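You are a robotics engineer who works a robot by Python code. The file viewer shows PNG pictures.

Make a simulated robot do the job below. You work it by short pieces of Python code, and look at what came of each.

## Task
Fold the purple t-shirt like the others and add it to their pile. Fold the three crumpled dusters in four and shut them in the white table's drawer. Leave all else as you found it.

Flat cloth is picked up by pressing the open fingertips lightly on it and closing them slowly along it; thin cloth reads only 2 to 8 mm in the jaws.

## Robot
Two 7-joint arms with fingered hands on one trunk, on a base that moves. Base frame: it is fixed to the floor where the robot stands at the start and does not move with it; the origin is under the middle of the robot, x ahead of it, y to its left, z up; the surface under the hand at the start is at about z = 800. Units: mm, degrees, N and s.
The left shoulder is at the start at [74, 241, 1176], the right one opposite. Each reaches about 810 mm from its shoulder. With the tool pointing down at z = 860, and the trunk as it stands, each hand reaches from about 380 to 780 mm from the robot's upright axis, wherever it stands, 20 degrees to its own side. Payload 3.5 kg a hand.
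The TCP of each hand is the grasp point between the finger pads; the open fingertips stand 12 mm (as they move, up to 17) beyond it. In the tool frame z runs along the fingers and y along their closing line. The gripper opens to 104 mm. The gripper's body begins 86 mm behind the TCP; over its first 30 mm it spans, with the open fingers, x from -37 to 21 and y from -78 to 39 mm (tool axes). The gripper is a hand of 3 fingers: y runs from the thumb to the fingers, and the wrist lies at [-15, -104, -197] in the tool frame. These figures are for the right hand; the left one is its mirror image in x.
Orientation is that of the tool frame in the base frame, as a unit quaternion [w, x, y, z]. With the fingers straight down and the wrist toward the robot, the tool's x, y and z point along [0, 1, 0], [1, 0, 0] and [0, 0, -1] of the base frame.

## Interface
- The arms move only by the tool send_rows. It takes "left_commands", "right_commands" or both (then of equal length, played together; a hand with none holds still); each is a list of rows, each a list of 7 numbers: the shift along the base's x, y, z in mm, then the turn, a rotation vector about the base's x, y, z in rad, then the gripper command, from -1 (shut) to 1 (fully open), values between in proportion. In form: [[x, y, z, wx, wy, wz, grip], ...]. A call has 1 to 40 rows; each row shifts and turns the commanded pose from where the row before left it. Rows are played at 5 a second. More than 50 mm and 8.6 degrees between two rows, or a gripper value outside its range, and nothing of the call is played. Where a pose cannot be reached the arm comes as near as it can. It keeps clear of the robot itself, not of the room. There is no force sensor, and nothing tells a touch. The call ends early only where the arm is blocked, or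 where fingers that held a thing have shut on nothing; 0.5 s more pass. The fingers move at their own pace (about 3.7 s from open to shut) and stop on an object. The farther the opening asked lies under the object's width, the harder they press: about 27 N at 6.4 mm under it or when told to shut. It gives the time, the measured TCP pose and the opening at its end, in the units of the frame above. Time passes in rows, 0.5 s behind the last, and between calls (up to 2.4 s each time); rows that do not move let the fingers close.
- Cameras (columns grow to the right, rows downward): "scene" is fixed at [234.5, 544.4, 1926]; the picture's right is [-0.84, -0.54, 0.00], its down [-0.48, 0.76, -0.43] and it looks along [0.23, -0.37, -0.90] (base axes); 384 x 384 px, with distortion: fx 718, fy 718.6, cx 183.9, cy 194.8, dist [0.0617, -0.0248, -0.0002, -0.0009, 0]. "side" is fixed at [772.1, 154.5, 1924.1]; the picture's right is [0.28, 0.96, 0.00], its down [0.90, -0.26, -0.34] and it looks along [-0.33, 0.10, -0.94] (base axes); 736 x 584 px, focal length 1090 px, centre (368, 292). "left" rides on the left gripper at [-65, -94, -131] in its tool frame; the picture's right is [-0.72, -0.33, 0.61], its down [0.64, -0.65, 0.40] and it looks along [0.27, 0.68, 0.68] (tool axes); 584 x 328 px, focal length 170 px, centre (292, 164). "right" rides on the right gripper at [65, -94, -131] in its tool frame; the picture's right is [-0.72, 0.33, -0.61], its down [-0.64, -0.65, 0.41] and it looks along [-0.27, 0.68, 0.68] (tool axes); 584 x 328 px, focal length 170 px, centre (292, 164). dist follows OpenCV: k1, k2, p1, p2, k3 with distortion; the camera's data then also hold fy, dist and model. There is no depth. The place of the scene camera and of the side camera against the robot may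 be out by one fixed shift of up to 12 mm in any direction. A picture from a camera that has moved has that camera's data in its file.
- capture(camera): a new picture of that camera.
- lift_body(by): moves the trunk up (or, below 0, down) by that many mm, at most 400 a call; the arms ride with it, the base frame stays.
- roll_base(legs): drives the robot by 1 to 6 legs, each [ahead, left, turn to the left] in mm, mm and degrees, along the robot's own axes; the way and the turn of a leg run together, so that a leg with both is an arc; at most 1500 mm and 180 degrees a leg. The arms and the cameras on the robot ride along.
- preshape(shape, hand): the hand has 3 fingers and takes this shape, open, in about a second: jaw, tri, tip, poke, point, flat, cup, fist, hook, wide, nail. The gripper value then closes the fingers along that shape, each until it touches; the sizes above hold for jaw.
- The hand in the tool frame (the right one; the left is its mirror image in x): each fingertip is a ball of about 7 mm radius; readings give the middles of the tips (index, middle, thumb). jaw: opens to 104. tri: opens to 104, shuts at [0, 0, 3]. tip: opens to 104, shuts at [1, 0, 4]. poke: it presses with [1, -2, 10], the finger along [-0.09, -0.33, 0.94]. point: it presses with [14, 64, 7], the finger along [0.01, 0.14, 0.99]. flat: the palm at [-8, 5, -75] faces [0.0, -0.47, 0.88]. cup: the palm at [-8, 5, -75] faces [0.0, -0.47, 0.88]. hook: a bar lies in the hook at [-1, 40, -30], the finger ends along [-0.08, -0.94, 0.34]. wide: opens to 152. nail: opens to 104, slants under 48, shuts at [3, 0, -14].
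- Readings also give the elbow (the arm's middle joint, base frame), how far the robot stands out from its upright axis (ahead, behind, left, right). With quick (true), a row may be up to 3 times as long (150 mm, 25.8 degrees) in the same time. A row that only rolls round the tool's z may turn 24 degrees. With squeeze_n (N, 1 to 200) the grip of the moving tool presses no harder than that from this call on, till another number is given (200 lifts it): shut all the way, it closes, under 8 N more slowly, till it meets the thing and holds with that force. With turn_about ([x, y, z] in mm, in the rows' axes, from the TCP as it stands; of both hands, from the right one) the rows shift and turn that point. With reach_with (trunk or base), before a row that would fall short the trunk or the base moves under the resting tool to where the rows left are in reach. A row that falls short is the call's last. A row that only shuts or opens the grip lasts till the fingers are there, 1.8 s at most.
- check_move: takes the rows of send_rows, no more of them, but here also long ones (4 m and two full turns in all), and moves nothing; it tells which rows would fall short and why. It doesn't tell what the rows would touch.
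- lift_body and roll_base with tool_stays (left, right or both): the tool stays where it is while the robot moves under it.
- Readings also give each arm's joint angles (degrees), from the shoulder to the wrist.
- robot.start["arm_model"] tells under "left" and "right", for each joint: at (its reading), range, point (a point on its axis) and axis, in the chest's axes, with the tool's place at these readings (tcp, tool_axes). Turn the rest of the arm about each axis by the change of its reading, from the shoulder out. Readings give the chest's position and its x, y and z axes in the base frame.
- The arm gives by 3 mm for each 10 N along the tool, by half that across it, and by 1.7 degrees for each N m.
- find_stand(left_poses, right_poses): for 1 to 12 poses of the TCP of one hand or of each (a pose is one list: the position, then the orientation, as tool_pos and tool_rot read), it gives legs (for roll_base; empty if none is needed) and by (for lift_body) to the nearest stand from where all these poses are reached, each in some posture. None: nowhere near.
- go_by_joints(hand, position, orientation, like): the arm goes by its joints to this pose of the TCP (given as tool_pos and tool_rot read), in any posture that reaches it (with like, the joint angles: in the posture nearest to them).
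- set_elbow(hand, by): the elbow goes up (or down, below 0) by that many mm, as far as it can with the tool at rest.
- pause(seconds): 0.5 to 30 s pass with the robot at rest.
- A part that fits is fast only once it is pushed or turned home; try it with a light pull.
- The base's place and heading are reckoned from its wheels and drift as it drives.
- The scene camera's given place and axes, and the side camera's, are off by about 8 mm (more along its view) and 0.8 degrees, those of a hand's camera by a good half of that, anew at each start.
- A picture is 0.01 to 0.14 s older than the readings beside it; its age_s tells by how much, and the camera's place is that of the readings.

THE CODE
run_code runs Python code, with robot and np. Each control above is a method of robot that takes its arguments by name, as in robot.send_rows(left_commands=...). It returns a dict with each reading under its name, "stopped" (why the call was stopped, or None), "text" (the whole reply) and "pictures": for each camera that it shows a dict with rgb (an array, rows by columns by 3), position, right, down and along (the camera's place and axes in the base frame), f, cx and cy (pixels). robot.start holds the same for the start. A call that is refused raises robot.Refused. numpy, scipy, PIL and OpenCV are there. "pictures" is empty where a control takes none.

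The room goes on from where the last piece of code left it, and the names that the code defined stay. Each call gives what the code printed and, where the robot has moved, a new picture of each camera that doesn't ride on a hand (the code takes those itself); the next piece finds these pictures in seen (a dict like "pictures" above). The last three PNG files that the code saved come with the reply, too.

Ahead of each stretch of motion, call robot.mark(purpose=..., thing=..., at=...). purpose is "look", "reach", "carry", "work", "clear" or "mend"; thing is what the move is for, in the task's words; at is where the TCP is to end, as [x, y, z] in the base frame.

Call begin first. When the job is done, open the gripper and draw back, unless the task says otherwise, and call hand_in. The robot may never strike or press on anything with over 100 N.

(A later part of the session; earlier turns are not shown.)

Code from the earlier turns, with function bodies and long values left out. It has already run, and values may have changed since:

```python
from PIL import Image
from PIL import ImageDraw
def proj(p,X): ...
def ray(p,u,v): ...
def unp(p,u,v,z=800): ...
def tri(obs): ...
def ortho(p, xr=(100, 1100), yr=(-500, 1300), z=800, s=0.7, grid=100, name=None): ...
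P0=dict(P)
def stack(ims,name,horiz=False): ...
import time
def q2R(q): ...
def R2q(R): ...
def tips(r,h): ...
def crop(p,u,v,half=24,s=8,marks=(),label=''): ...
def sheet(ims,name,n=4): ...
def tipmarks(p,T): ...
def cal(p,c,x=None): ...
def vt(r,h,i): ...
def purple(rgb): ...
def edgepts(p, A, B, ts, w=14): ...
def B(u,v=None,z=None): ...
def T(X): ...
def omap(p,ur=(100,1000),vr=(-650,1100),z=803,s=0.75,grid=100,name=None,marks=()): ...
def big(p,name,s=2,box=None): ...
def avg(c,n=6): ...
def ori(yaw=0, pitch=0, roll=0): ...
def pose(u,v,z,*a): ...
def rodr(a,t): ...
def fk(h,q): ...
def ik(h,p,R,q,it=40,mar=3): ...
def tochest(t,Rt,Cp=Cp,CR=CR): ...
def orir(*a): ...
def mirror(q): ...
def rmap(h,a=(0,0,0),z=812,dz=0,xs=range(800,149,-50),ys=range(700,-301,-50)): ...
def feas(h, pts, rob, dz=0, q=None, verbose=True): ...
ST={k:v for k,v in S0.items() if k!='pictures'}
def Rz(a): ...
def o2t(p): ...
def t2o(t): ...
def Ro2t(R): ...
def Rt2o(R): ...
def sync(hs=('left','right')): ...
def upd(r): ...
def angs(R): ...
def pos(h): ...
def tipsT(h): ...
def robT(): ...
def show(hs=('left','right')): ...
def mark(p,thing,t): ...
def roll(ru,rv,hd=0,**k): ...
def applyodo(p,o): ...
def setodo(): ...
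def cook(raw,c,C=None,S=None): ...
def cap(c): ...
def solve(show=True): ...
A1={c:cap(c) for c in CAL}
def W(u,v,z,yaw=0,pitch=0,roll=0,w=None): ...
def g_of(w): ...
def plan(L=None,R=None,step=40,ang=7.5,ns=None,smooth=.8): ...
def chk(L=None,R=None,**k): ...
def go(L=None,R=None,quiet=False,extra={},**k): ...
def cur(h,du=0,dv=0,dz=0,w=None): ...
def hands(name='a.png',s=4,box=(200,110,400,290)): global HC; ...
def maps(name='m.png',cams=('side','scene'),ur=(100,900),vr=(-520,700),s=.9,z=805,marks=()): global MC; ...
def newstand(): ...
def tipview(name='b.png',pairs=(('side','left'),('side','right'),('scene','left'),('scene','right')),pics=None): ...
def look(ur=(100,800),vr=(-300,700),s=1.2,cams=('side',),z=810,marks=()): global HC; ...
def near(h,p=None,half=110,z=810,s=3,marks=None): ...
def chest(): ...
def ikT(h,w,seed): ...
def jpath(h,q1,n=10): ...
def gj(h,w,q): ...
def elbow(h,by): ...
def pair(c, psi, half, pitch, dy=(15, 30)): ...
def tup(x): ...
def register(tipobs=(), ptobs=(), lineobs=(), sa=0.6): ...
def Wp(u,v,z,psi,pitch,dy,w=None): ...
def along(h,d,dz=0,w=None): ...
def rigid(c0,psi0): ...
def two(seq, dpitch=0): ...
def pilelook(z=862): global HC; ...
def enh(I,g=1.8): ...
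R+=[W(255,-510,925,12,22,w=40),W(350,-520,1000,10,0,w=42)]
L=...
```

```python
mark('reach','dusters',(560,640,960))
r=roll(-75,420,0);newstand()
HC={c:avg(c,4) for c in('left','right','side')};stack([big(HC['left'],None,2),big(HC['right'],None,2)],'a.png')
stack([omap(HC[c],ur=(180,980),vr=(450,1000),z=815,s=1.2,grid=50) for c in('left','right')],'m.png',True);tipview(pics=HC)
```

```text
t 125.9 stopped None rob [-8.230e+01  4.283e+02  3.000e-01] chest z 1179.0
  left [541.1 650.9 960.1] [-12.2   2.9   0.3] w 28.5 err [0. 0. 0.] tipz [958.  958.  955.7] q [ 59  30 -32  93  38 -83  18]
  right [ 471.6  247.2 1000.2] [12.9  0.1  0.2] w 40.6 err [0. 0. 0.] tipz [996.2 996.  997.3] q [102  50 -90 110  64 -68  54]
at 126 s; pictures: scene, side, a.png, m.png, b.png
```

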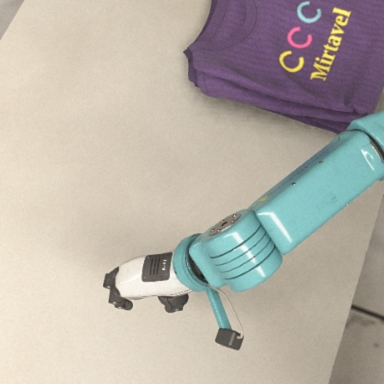

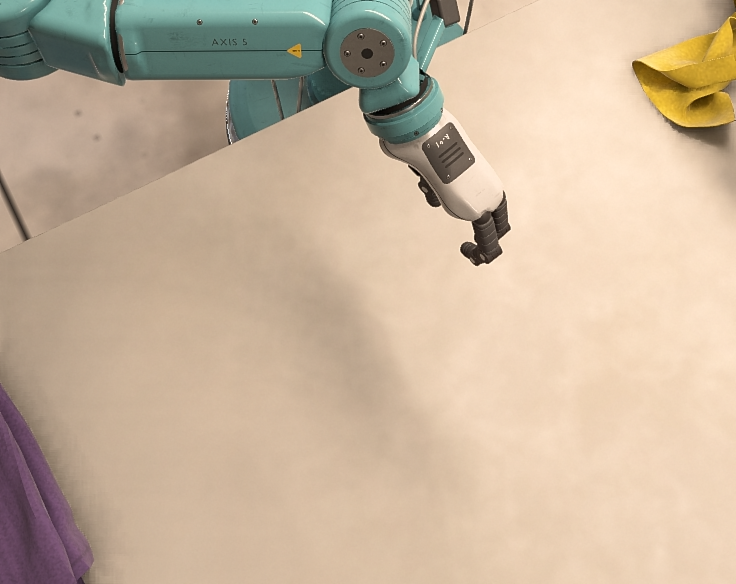

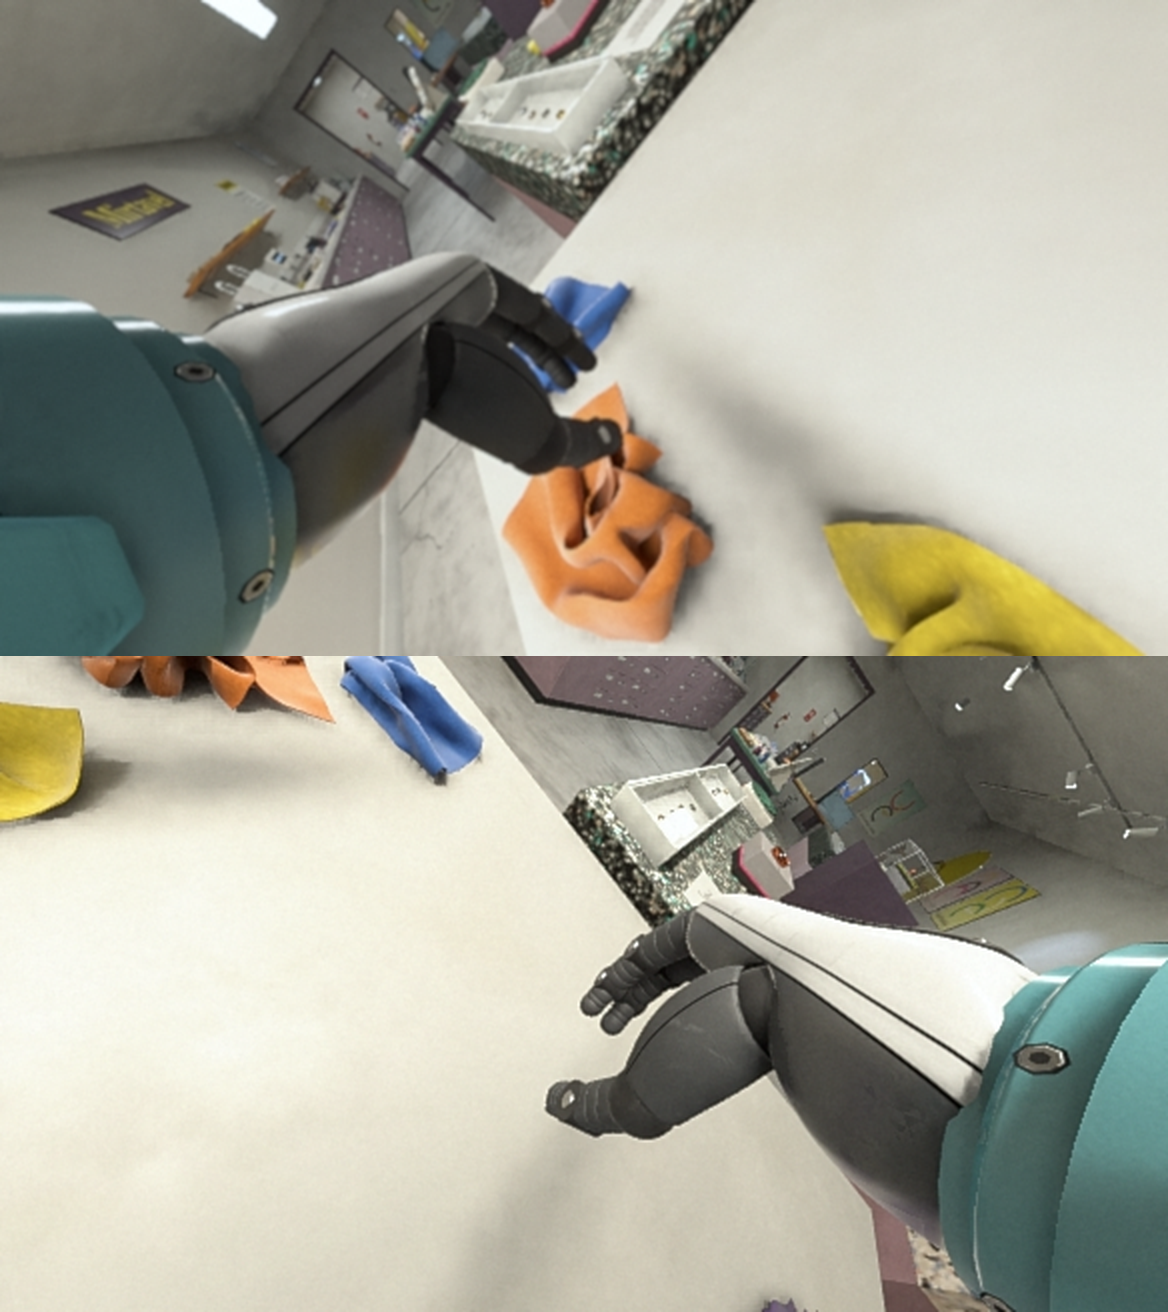

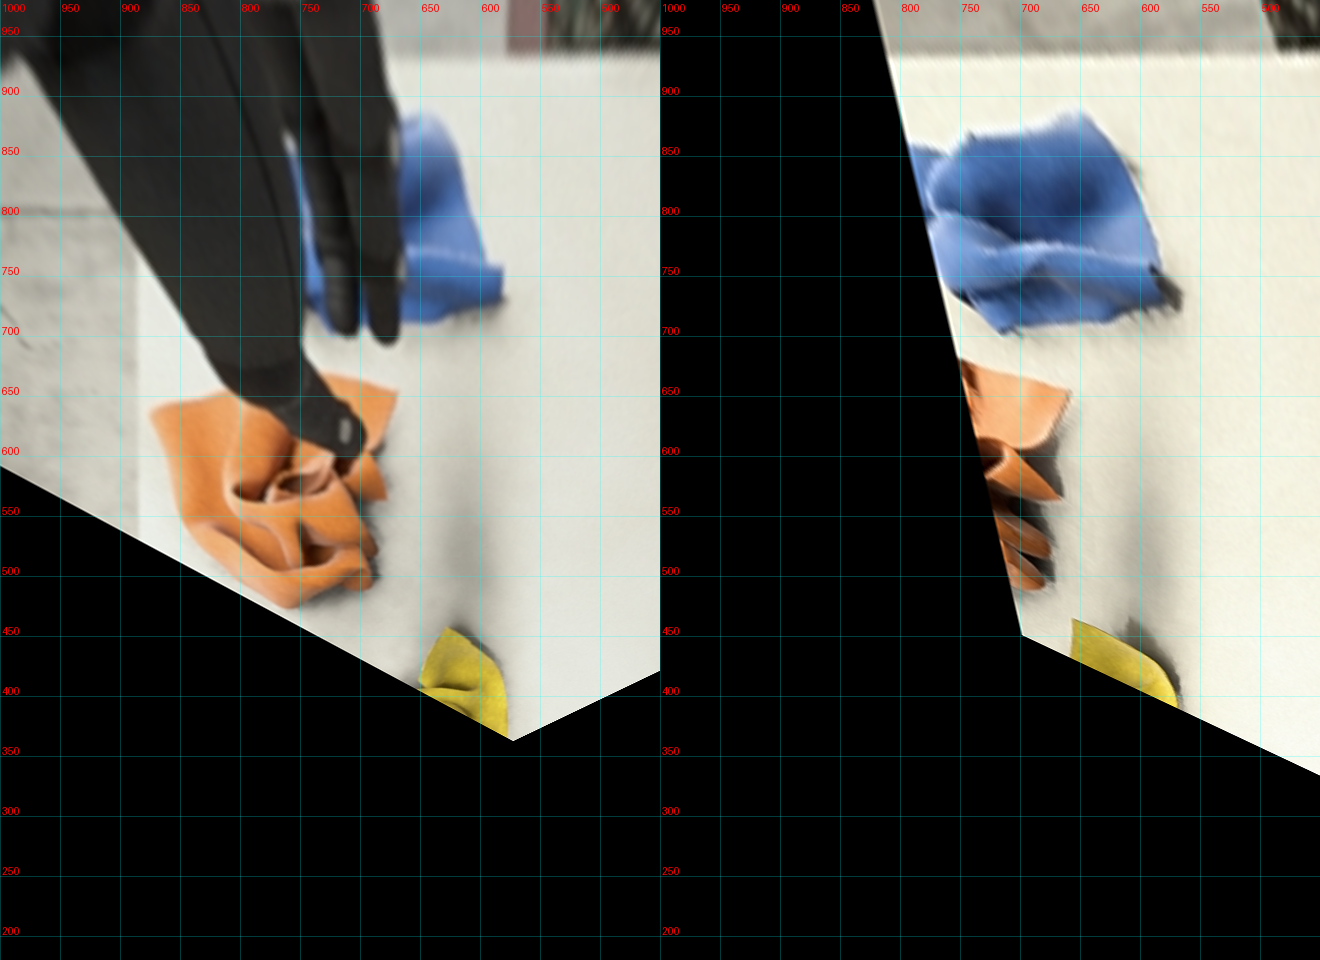

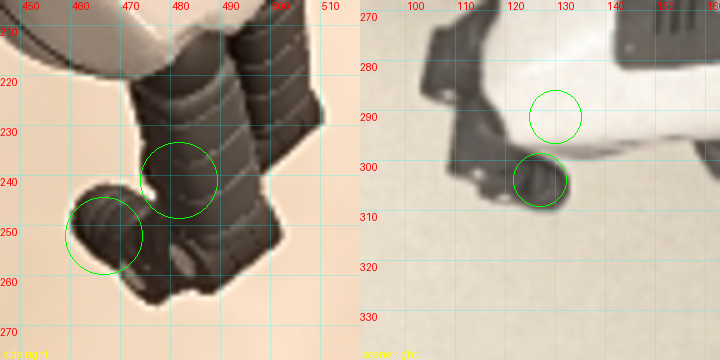

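```python
stack([big(HC['side'],None,6,(620,0,736,150)),big(HC['left'],None,5,(400,230,584,328)),big(HC['right'],None,6,(0,0,70,100))],'a.png',True)
Y,e=tri([(HC['side'],734,120),(HC['left'],412,262),(HC['right'],39,27)]);print(T(Y).round(),np.round(e,1))
Y,e=tri([(HC['left'],412,262),(HC['right'],39,27)]);print(T(Y).round(),np.round(e,1))
Y,e=tri([(HC['left'],308.5,192),(HC['right'],167,33)]);print('orange',T(Y).round(),np.round(e,1))
big(cook(A1['right']['raw'],'right'),'b.png',8,(0,0,100,50))
big(cook(P0['left'],'left'),'c.png',6,(140,220,270,328))
```

```text
[455. 625. 842.] [1.  1.  0.1]
[455. 624. 842.] [0.3 0.3]
orange [662. 671. 804.] [1.2 1.2]
at 126 s; pictures: b.png, c.png
```

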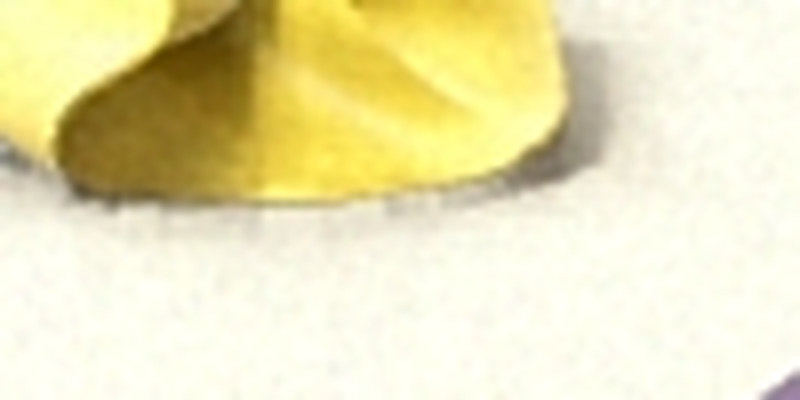

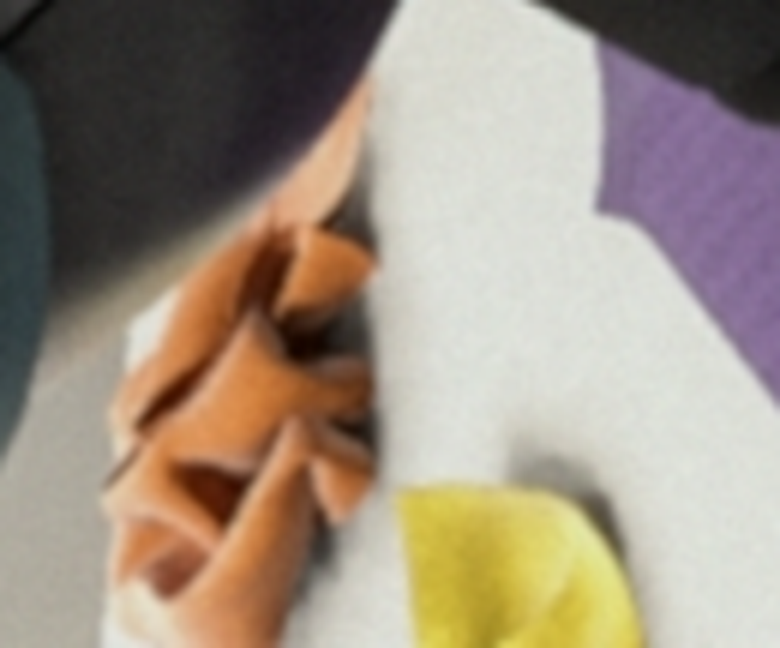

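```python
time.sleep(1)
def gcrop(p,box,s):
    I=Image.fromarray(p['rgb']).crop(box);I=I.resize((int(I.width*s),int(I.height*s)),Image.BICUBIC);D=ImageDraw.Draw(I,'RGBA');st=10 if s>=6 else 20 if s>=3 else 50
    for a in range((box[0]//st+1)*st,box[2],st): D.line([((a-box[0])*s,0),((a-box[0])*s,I.height)],fill=(0,255,255,45));D.text(((a-box[0])*s+2,0),str(a),fill=(255,0,0))
    for a in range((box[1]//st+1)*st,box[3],st): D.line([(0,(a-box[1])*s),(I.width,(a-box[1])*s)],fill=(0,255,255,45));D.text((0,(a-box[1])*s+1),str(a),fill=(255,0,0))
    return I
stack([gcrop(HC['side'],(620,0,736,150),5),gcrop(HC['left'],(400,230,584,328),4),gcrop(HC['right'],(0,0,70,100),6)],'y1.png',True)
```

```text
at 126 s; pictures: y1.png
```

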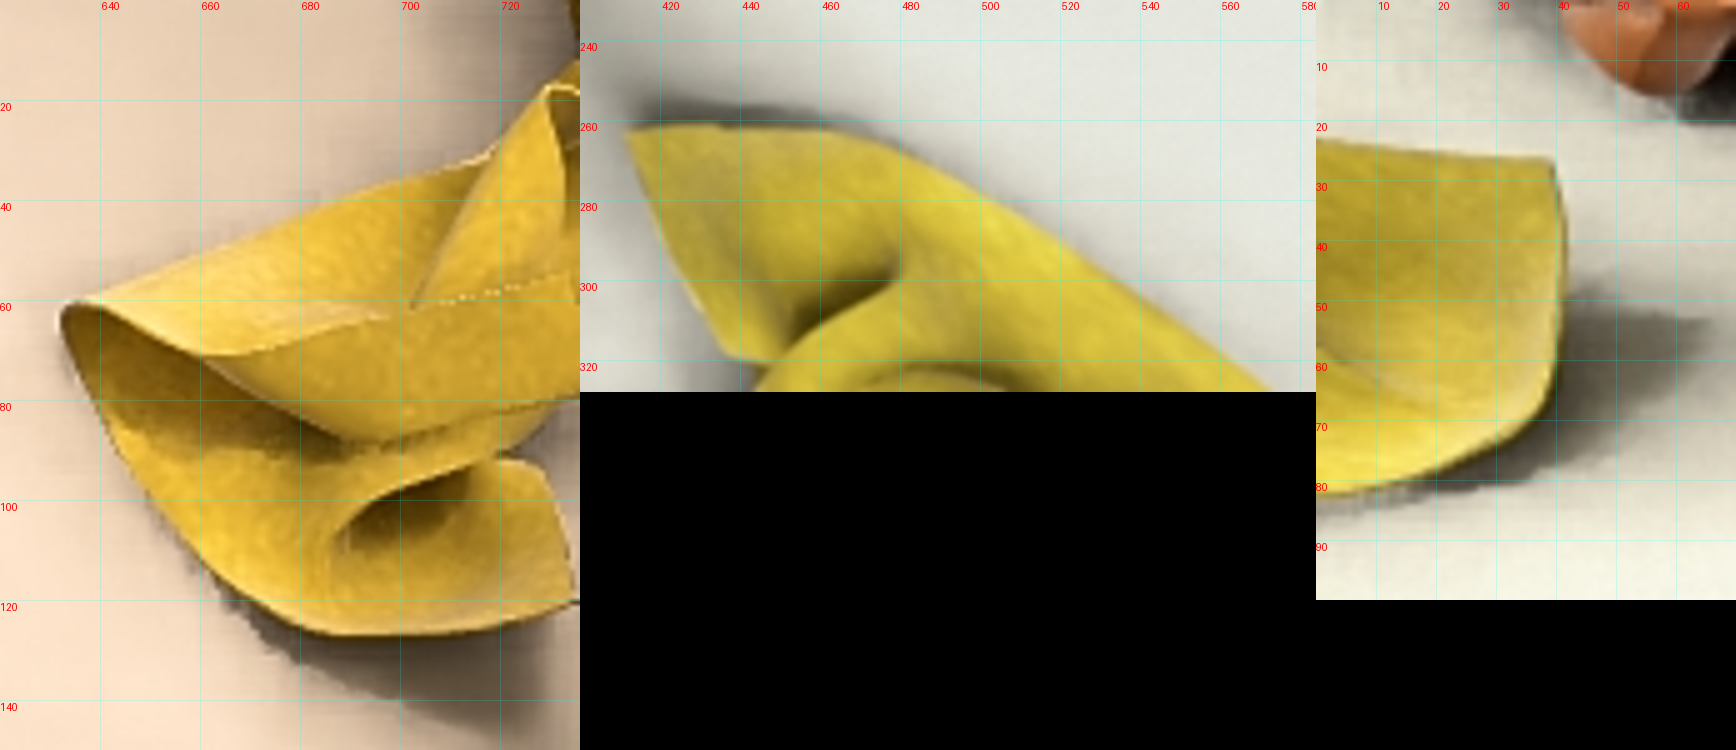

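```python
NP=[0]
def nm(x='p'):
    NP[0]+=1;return '%s%d.png'%(x,NP[0])
_hands=hands
def hands(s=4,box=(200,110,400,290)): _hands(nm('h'),s,box)
L=[W(462,625,890,8,0,w=38),W(450,621,858,10,0,w=38)]
mark('reach','yellow duster',(450,621,828))
if chk(L,None,step=[35,16]): r=go(L,None,step=[35,16])
p=cap('left');stack([gcrop(p,(220,120,460,328),4),near('left',p,z=830)],nm(),True)
print(proj(p,B(455,625,842)))
```

```text
7 rows: every row is in reach
t 127.7 stopped None rob [-8.220e+01  4.287e+02  4.000e-01] chest z 1179.0
  left [449.9 621.2 858.2] [ 9.9  0.1 -0.2] w 36.5 err [-0.1  0.2  0.2] tipz [853.5 854.7 854.2] q [ 40  28 -37 111  14 -93  50]
[300.12261287 199.34504354]
at 128 s; pictures: scene, side, p1.png
```

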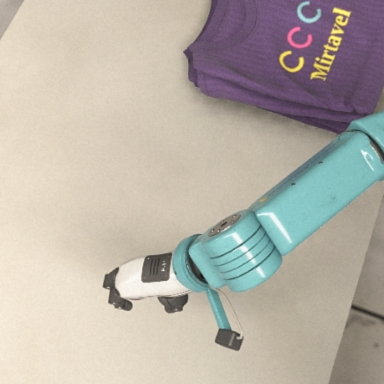

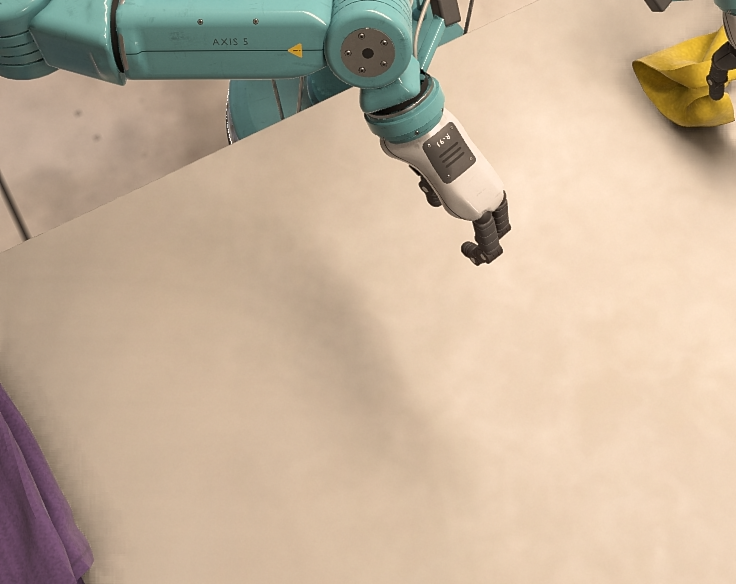

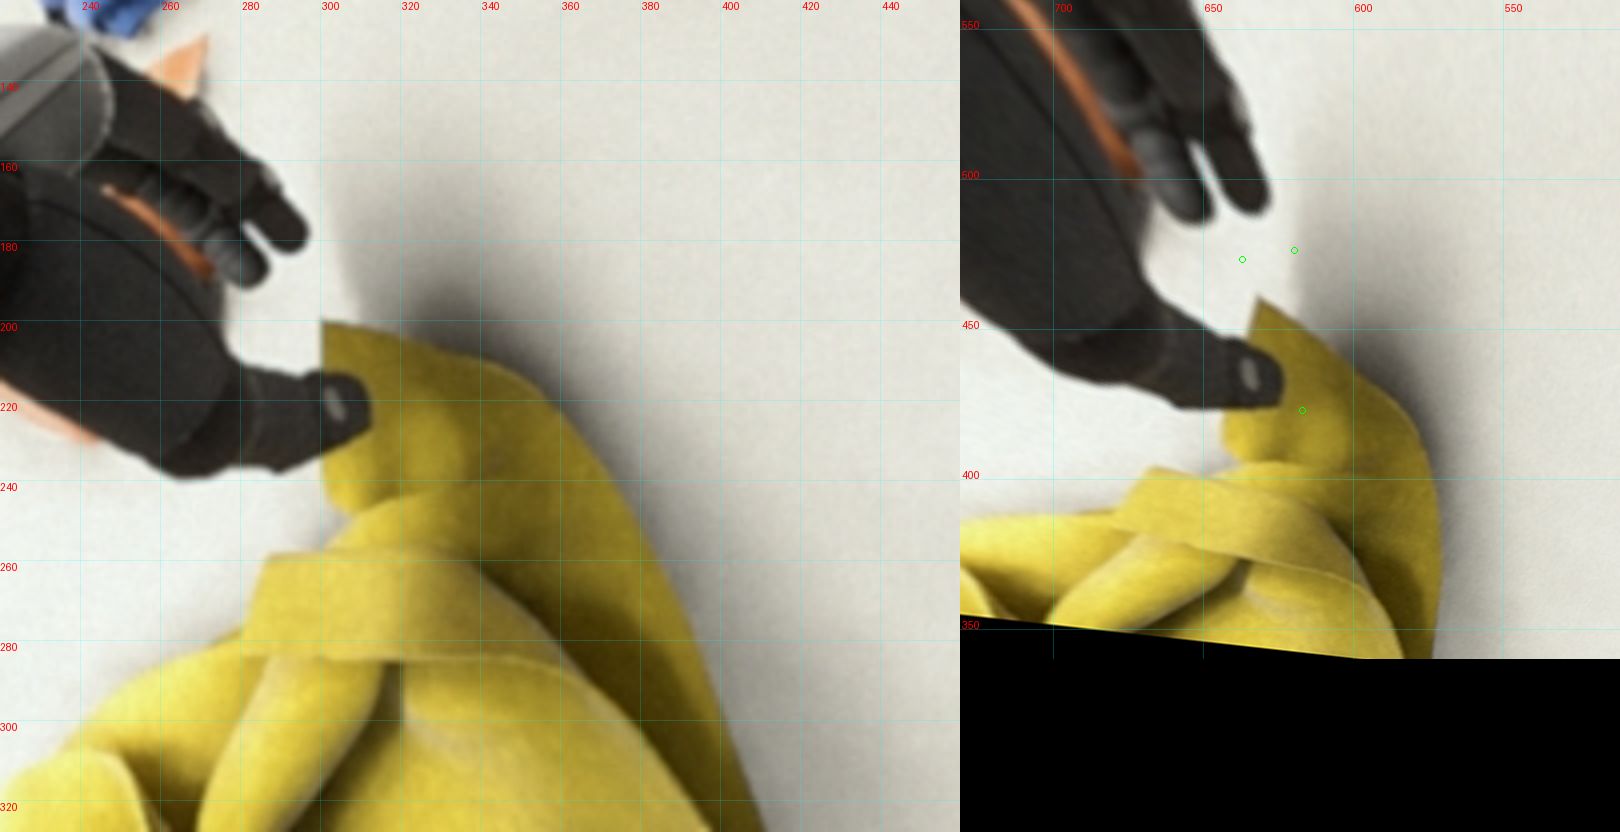

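```python
r=go([W(451,622,826,10,0)],None,step=11,quiet=True)
r=go([along('left',-13,0,0)]*2,None,ns=[8,2],smooth=0)
p=cap('left');gcrop(p,(220,120,460,328),4).save(nm());print(ST['left_fingertips'])
```

```text
t 131.8 stopped None rob [-8.220e+01  4.287e+02  4.000e-01] chest z 1179.0
  left [438.  619.3 825.9] [ 9.9  0.1 -0.1] w 0.0 err [-0.2 -0.5 -0.1] tipz [822.3 820.5 822.5] q [ 36  28 -39 111  11 -89  51]
[[-5.4, 1.0, 3.6], [10.7, 0.3, 5.4], [0.4, -7.3, 3.4]]
at 132 s; pictures: scene, side, p2.png
```

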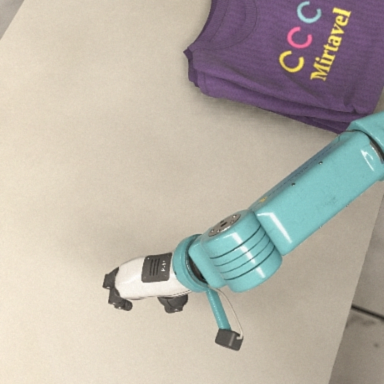

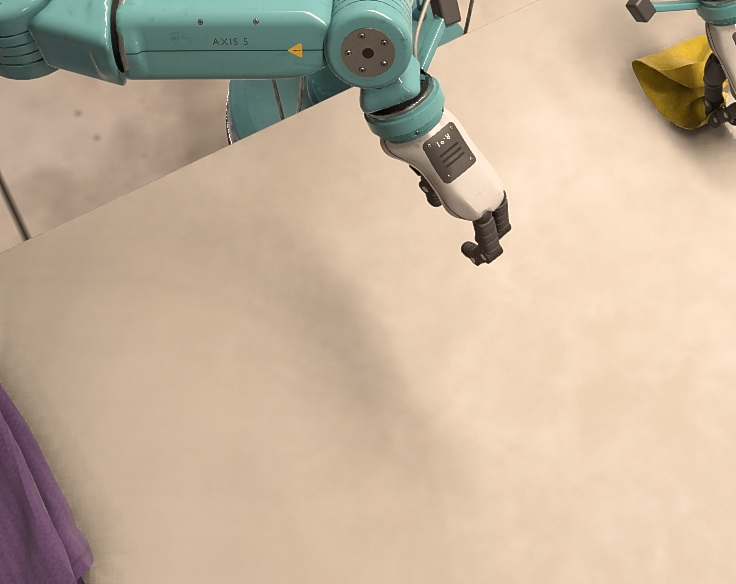

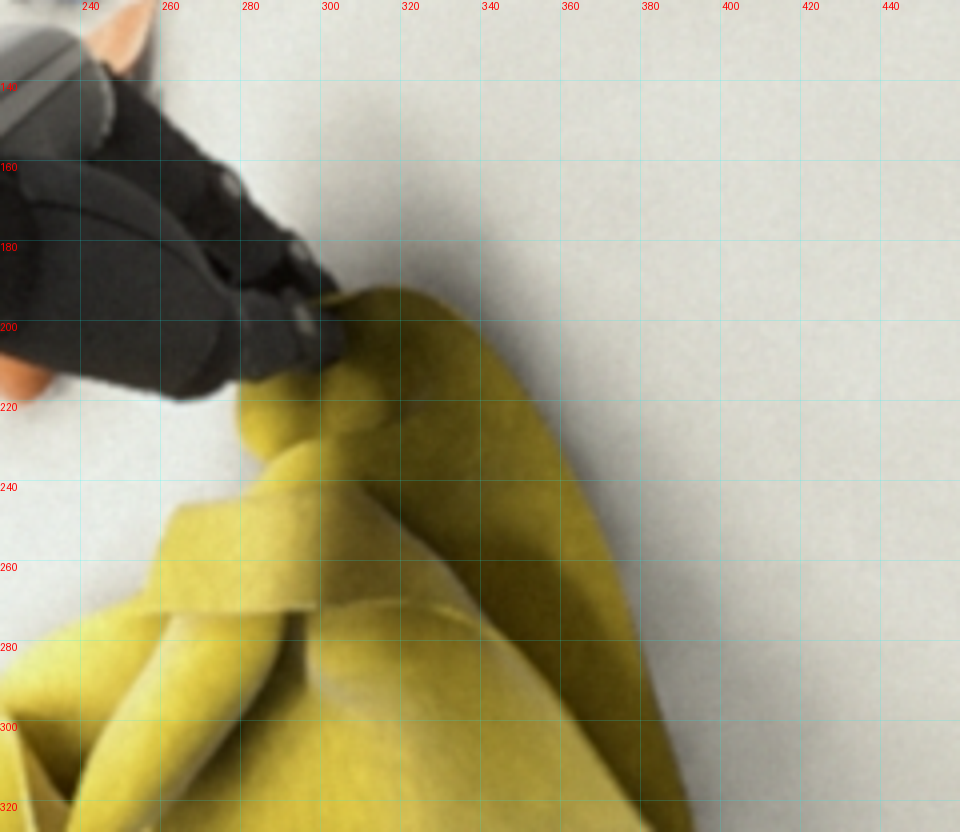

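```python
L=[W(440,615,870,10,3),W(455,580,1020,5,20),W(490,500,1180,0,40),W(500,470,1240,0,45)]
if chk(L,None,step=[15,32,36,30]):
    mark('carry','yellow duster',(500,470,1240))
    r=go(L,None,step=[15,32,36,30])
def all4(s=1.5):
    global HC
    HC={c:cap(c) for c in('left','right','side','scene')};stack([big(HC['left'],None,s),big(HC['right'],None,s)],nm('a'))
all4(2)
```

```text
17 rows: every row is in reach
t 135.6 stopped None rob [-8.220e+01  4.287e+02  4.000e-01] chest z 1179.0
  left [ 499.6  469.  1239.9] [ 0.3 45.  -0.3] w 0.0 err [-0.4 -1.  -0.1] tipz [1238.1 1237.  1232.3] q [  84    8  -48  112    0 -102   48]
at 136 s; pictures: scene, side, a3.png
```

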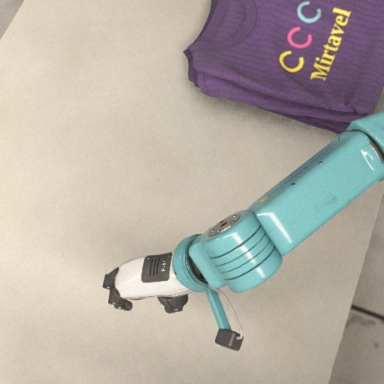

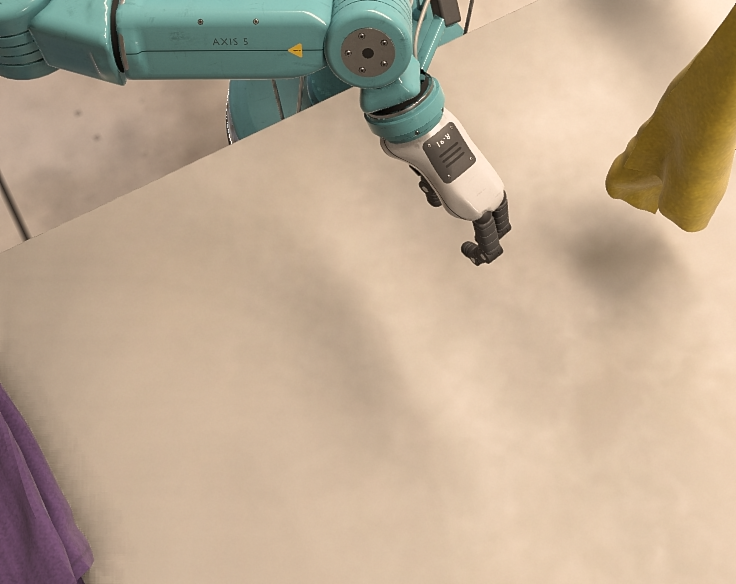

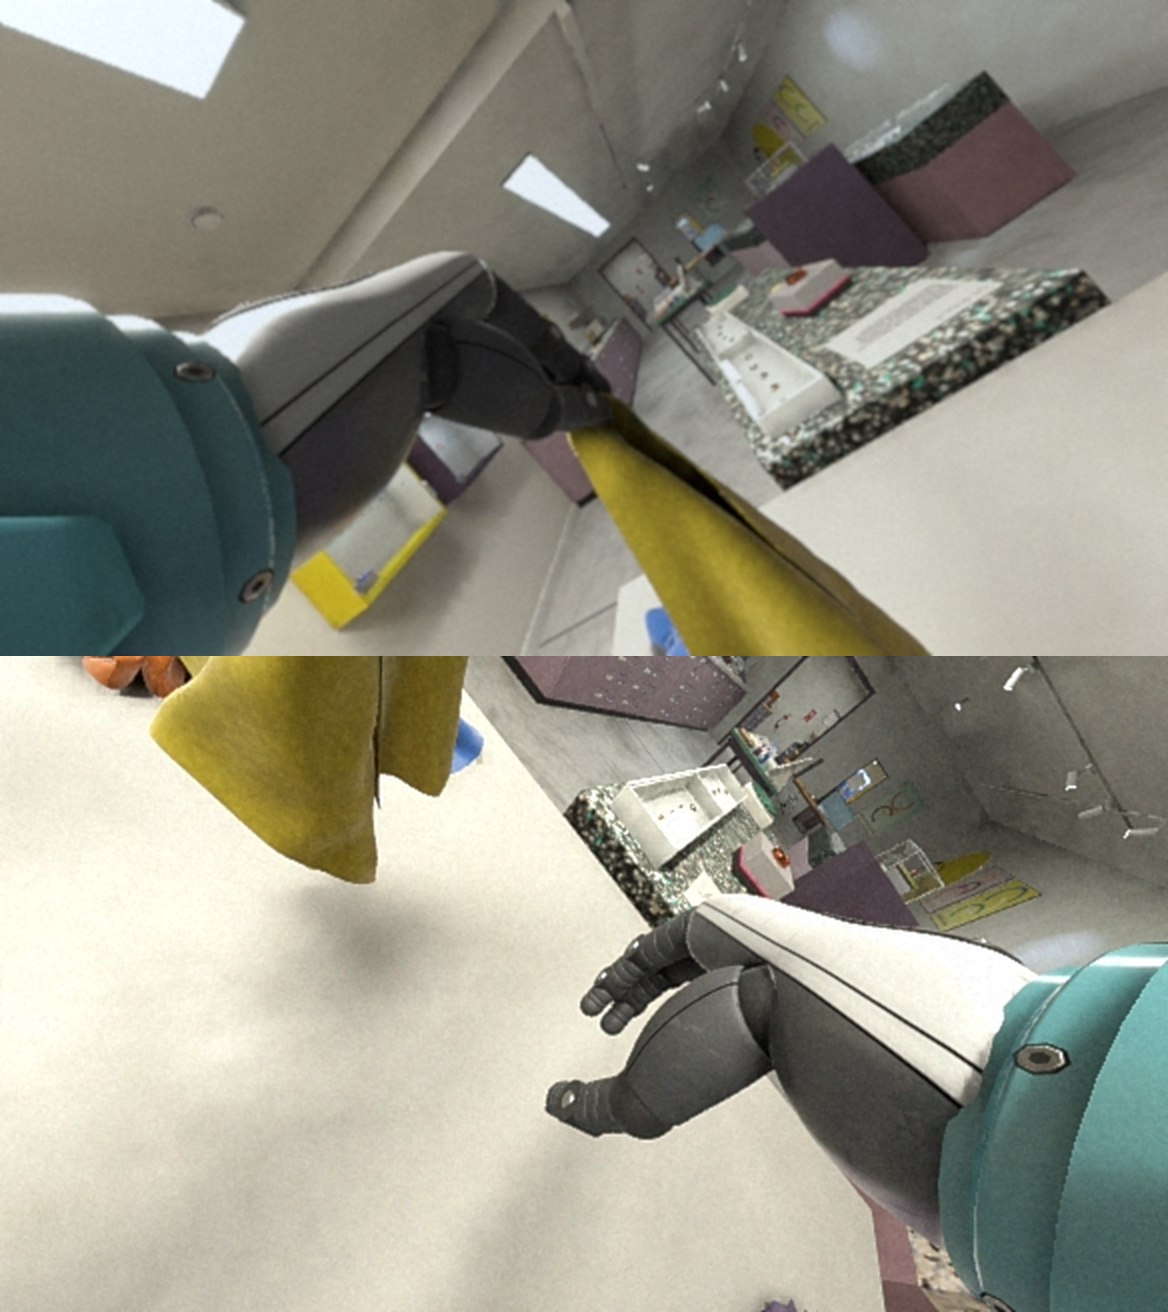

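```python
HC={c:avg(c,4) for c in('left','right','side')}
stack([gcrop(HC['side'],(590,0,736,250),4),gcrop(HC['right'],(60,0,250,130),6)],nm(),True)
S_,R_=HC['side'],HC['right']
for a in[(606,187),(655,213),(695,231),(614,160),(680,228)]:
    for b in[(75,38),(187,113),(189,76),(220,69)]:
        Y,e=tri([(S_,*a),(R_,*b)])
        if e[0]<8:print(a,b,T(Y).round(),round(e[0],1),'dist',np.linalg.norm(T(Y)-pos('left')).round())
```

```text
(606, 187) (187, 113) [487. 410. 930.] 7.5 dist 316.0
(606, 187) (220, 69) [ 505.  392. 1002.] 4.8 dist 250.0
(655, 213) (189, 76) [530. 451. 926.] 3.6 dist 315.0
(655, 213) (220, 69) [542. 426. 970.] 1.1 dist 276.0
(695, 231) (189, 76) [559. 486. 891.] 2.0 dist 354.0
(695, 231) (220, 69) [572. 454. 945.] 7.2 dist 304.0
(614, 160) (189, 76) [483. 413. 985.] 3.4 dist 262.0
(614, 160) (220, 69) [ 494.  395. 1015.] 6.7 dist 236.0
(680, 228) (189, 76) [550. 473. 902.] 1.6 dist 342.0
(680, 228) (220, 69) [563. 444. 952.] 3.6 dist 296.0
at 140 s; pictures: p4.png
```

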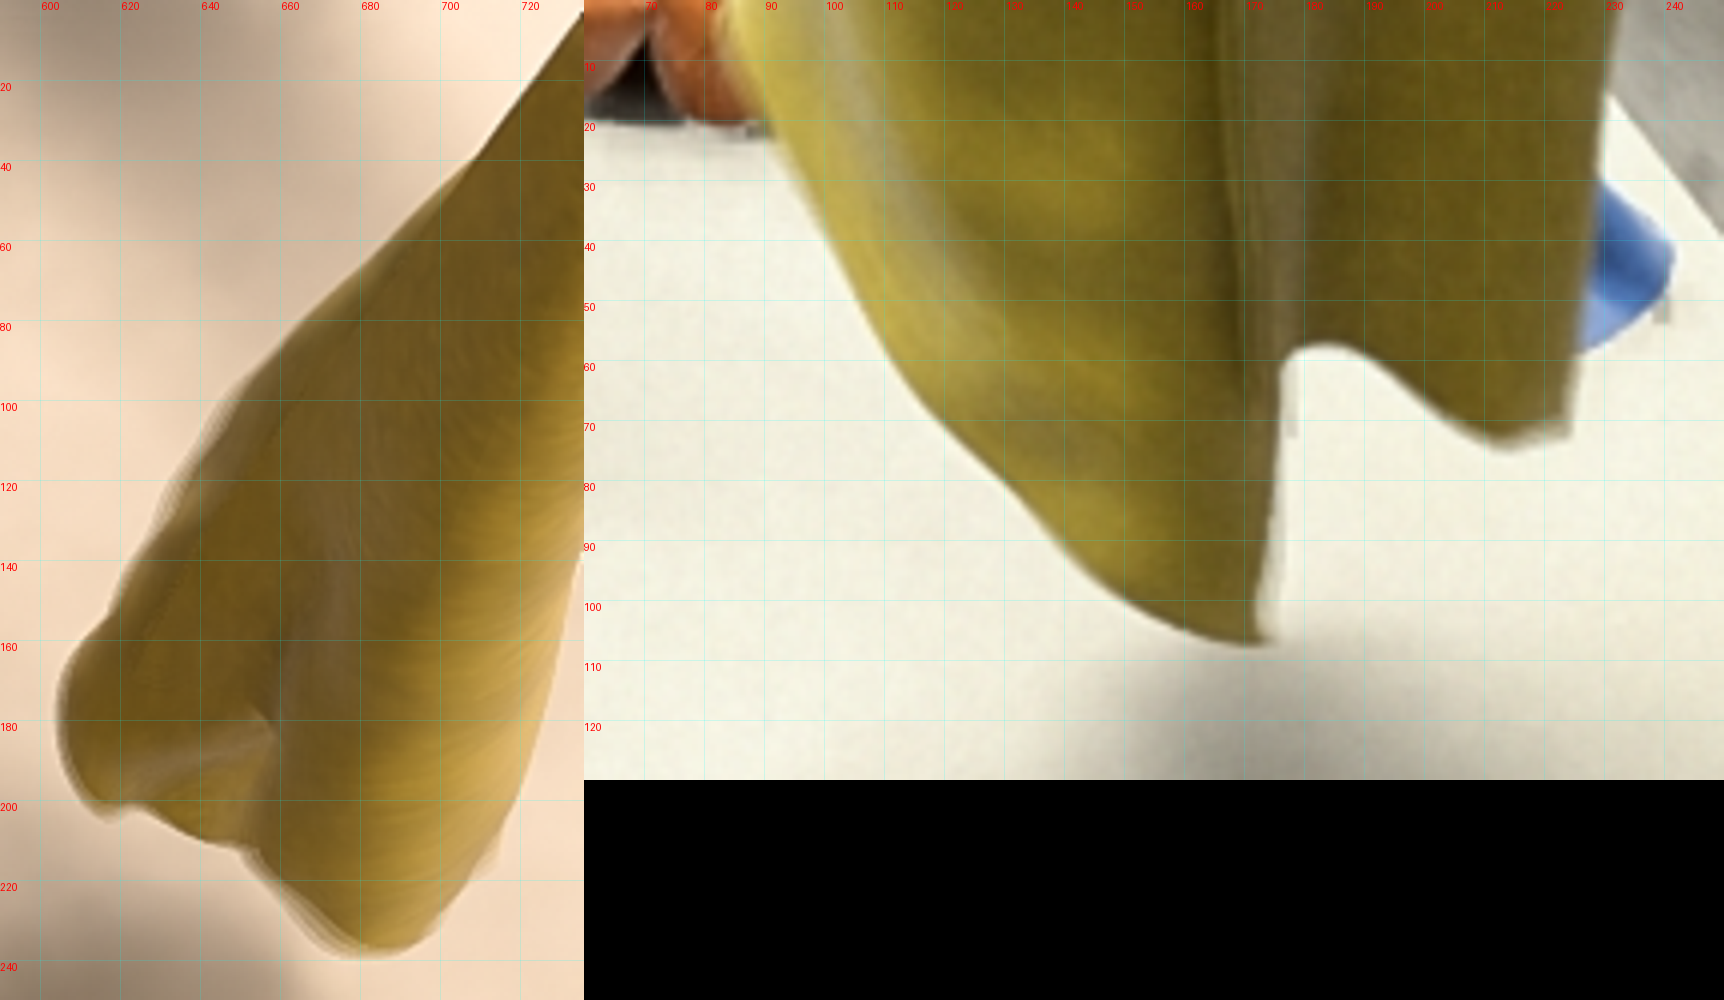

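```python
HC={c:cap(c) for c in('left','right','side')}
H2={c:cap(c) for c in('right','side')}
print(np.abs(HC['right']['rgb'].astype(int)-H2['right']['rgb'])[0:130,60:250].mean())
stack([gcrop(HC['side'],(590,0,736,250),4),gcrop(HC['right'],(60,0,250,130),6)],nm(),True)
gcrop(HC['left'],(260,170,500,328),5).save(nm())
```

```text
11.170526315789473
at 141 s; pictures: p5.png, p6.png
```

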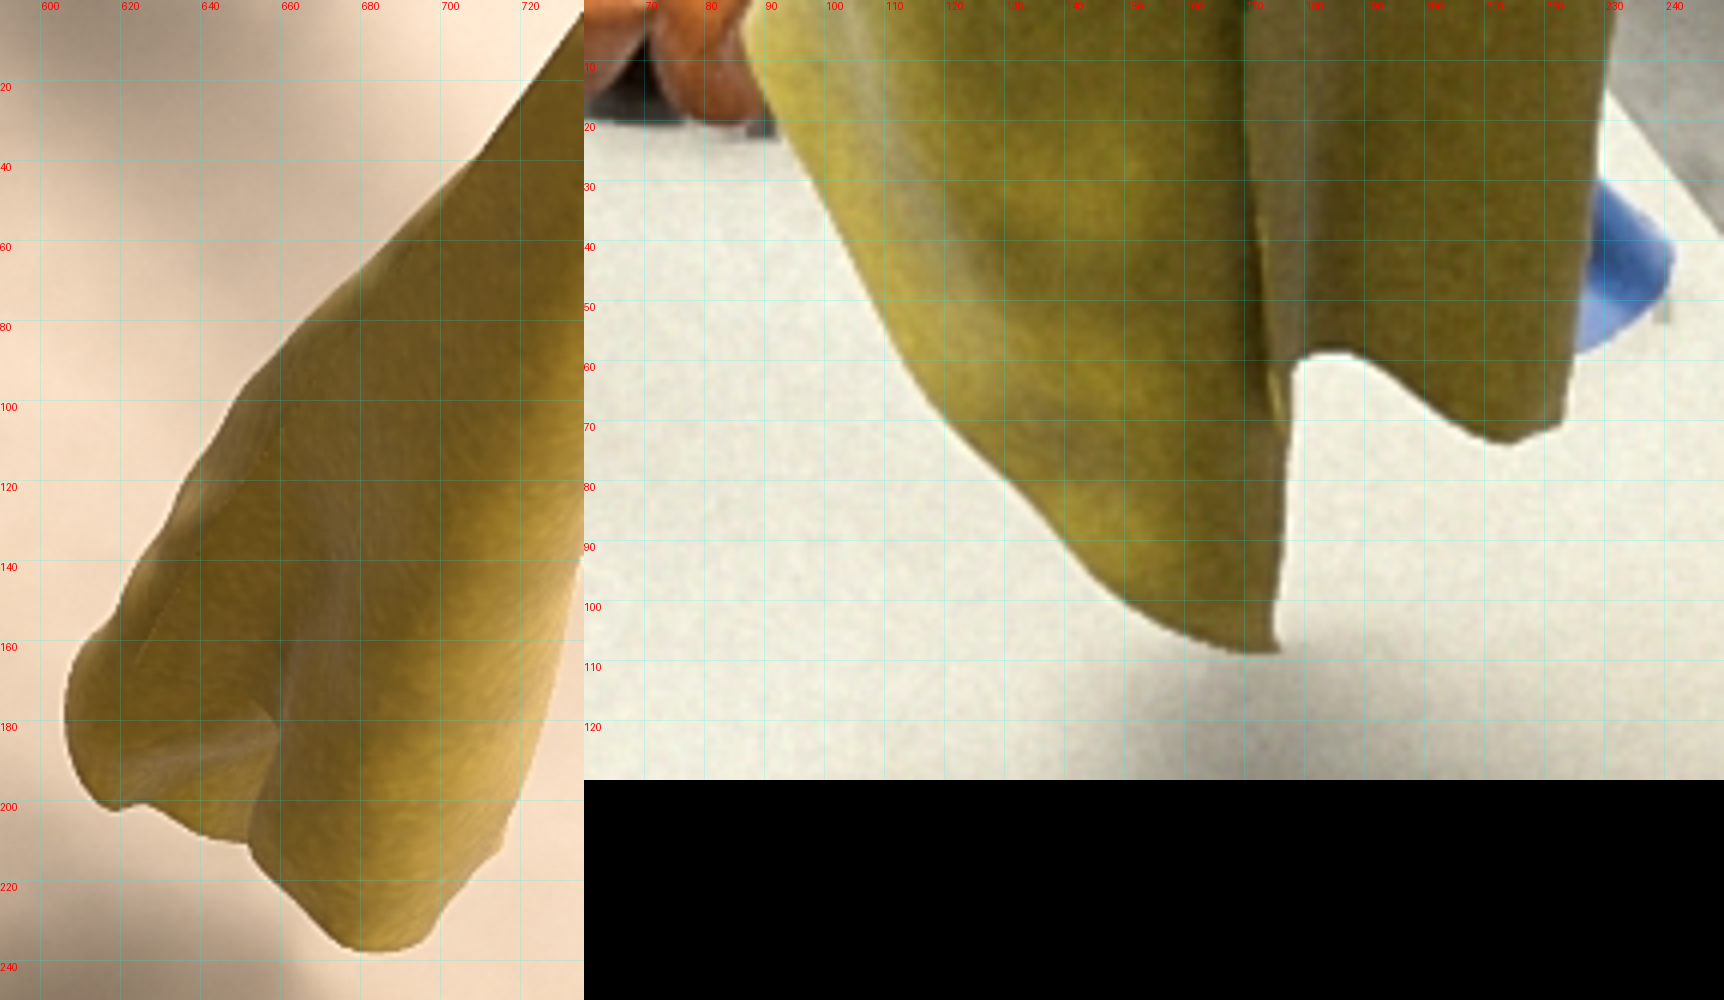

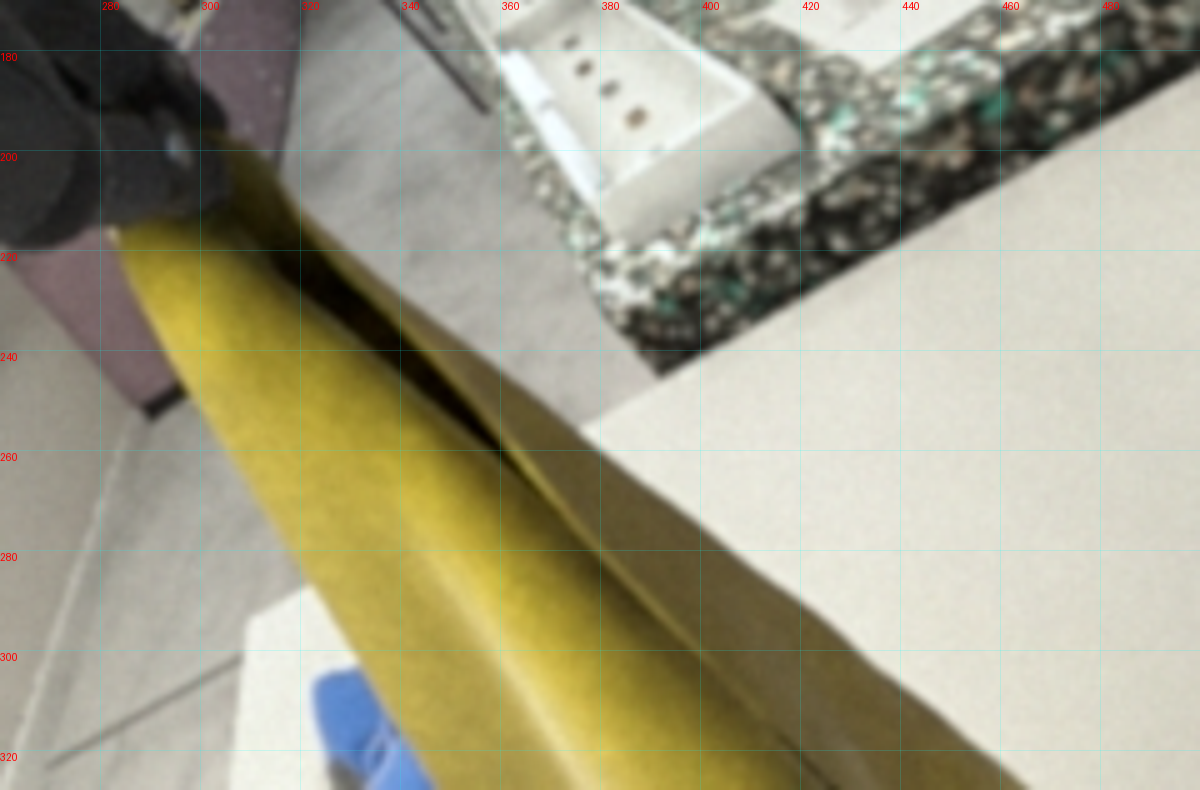

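```python
S_,R_,L_=HC['side'],HC['right'],HC['left']
def T3(*obs):
    Y,e=tri(obs);print([o[1:] for o in obs],T(Y).round(),np.round(e,1),'dist to left TCP',np.linalg.norm(T(Y)-pos('left')).round());return T(Y)
T3((S_,624,166),(R_,177,73));T3((S_,620,202),(R_,176,108));T3((S_,715,211),(R_,222,70));T3((S_,683,238),(R_,222,70));T3((S_,683,238),(R_,213,74));T3((S_,658,182),(R_,183,58));T3((S_,652,212),(R_,213,74))
def epi(p,u,v,q,I,box,s,z=(820,1240),col=(255,0,0)):
    D=ImageDraw.Draw(I);pts=[]
    for zz in np.arange(z[0],z[1],20):
        Y=unp(p,u,v,zz);a=proj(q,Y)
        if a[0]>-1e3:
            x,y=(a[0]-box[0])*s,(a[1]-box[1])*s;D.ellipse([x-1.5,y-1.5,x+1.5,y+1.5],fill=col)
            if zz%100==0:D.text((x+3,y),str(int(zz)),fill=col)
def en(I,g=1.6): return Image.fromarray(np.clip(np.asarray(I)*g,0,255).astype(np.uint8))
box=(60,0,250,130);I=en(gcrop(R_,box,7),1.7)
for a,c in[((624,166),(255,0,0)),((620,202),(0,0,255)),((715,211),(0,160,0)),((662,100),(255,0,255))]:epi(S_,*a,R_,I,box,7,col=c)
I.save(nm());en(gcrop(S_,(590,0,736,250),4),1.9).save(nm())
```

```text
[(624, 166), (177, 73)] [486. 429. 968.] [0.6 0.6] dist to left TCP 276.0
[(620, 202), (176, 108)] [497. 433. 899.] [2.1 2.1] dist to left TCP 343.0
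[(715, 211), (222, 70)] [570. 463. 954.] [21.5 21.5] dist to left TCP 295.0
[(683, 238), (222, 70)] [572. 445. 946.] [2.2 2.2] dist to left TCP 303.0
[(683, 238), (213, 74)] [568. 453. 930.] [1.8 1.8] dist to left TCP 318.0
[(658, 182), (183, 58)] [513. 453. 960.] [0.6 0.6] dist to left TCP 280.0
[(652, 212), (213, 74)] [537. 429. 959.] [1.2 1.2] dist to left TCP 286.0
at 141 s; pictures: p7.png, p8.png
```

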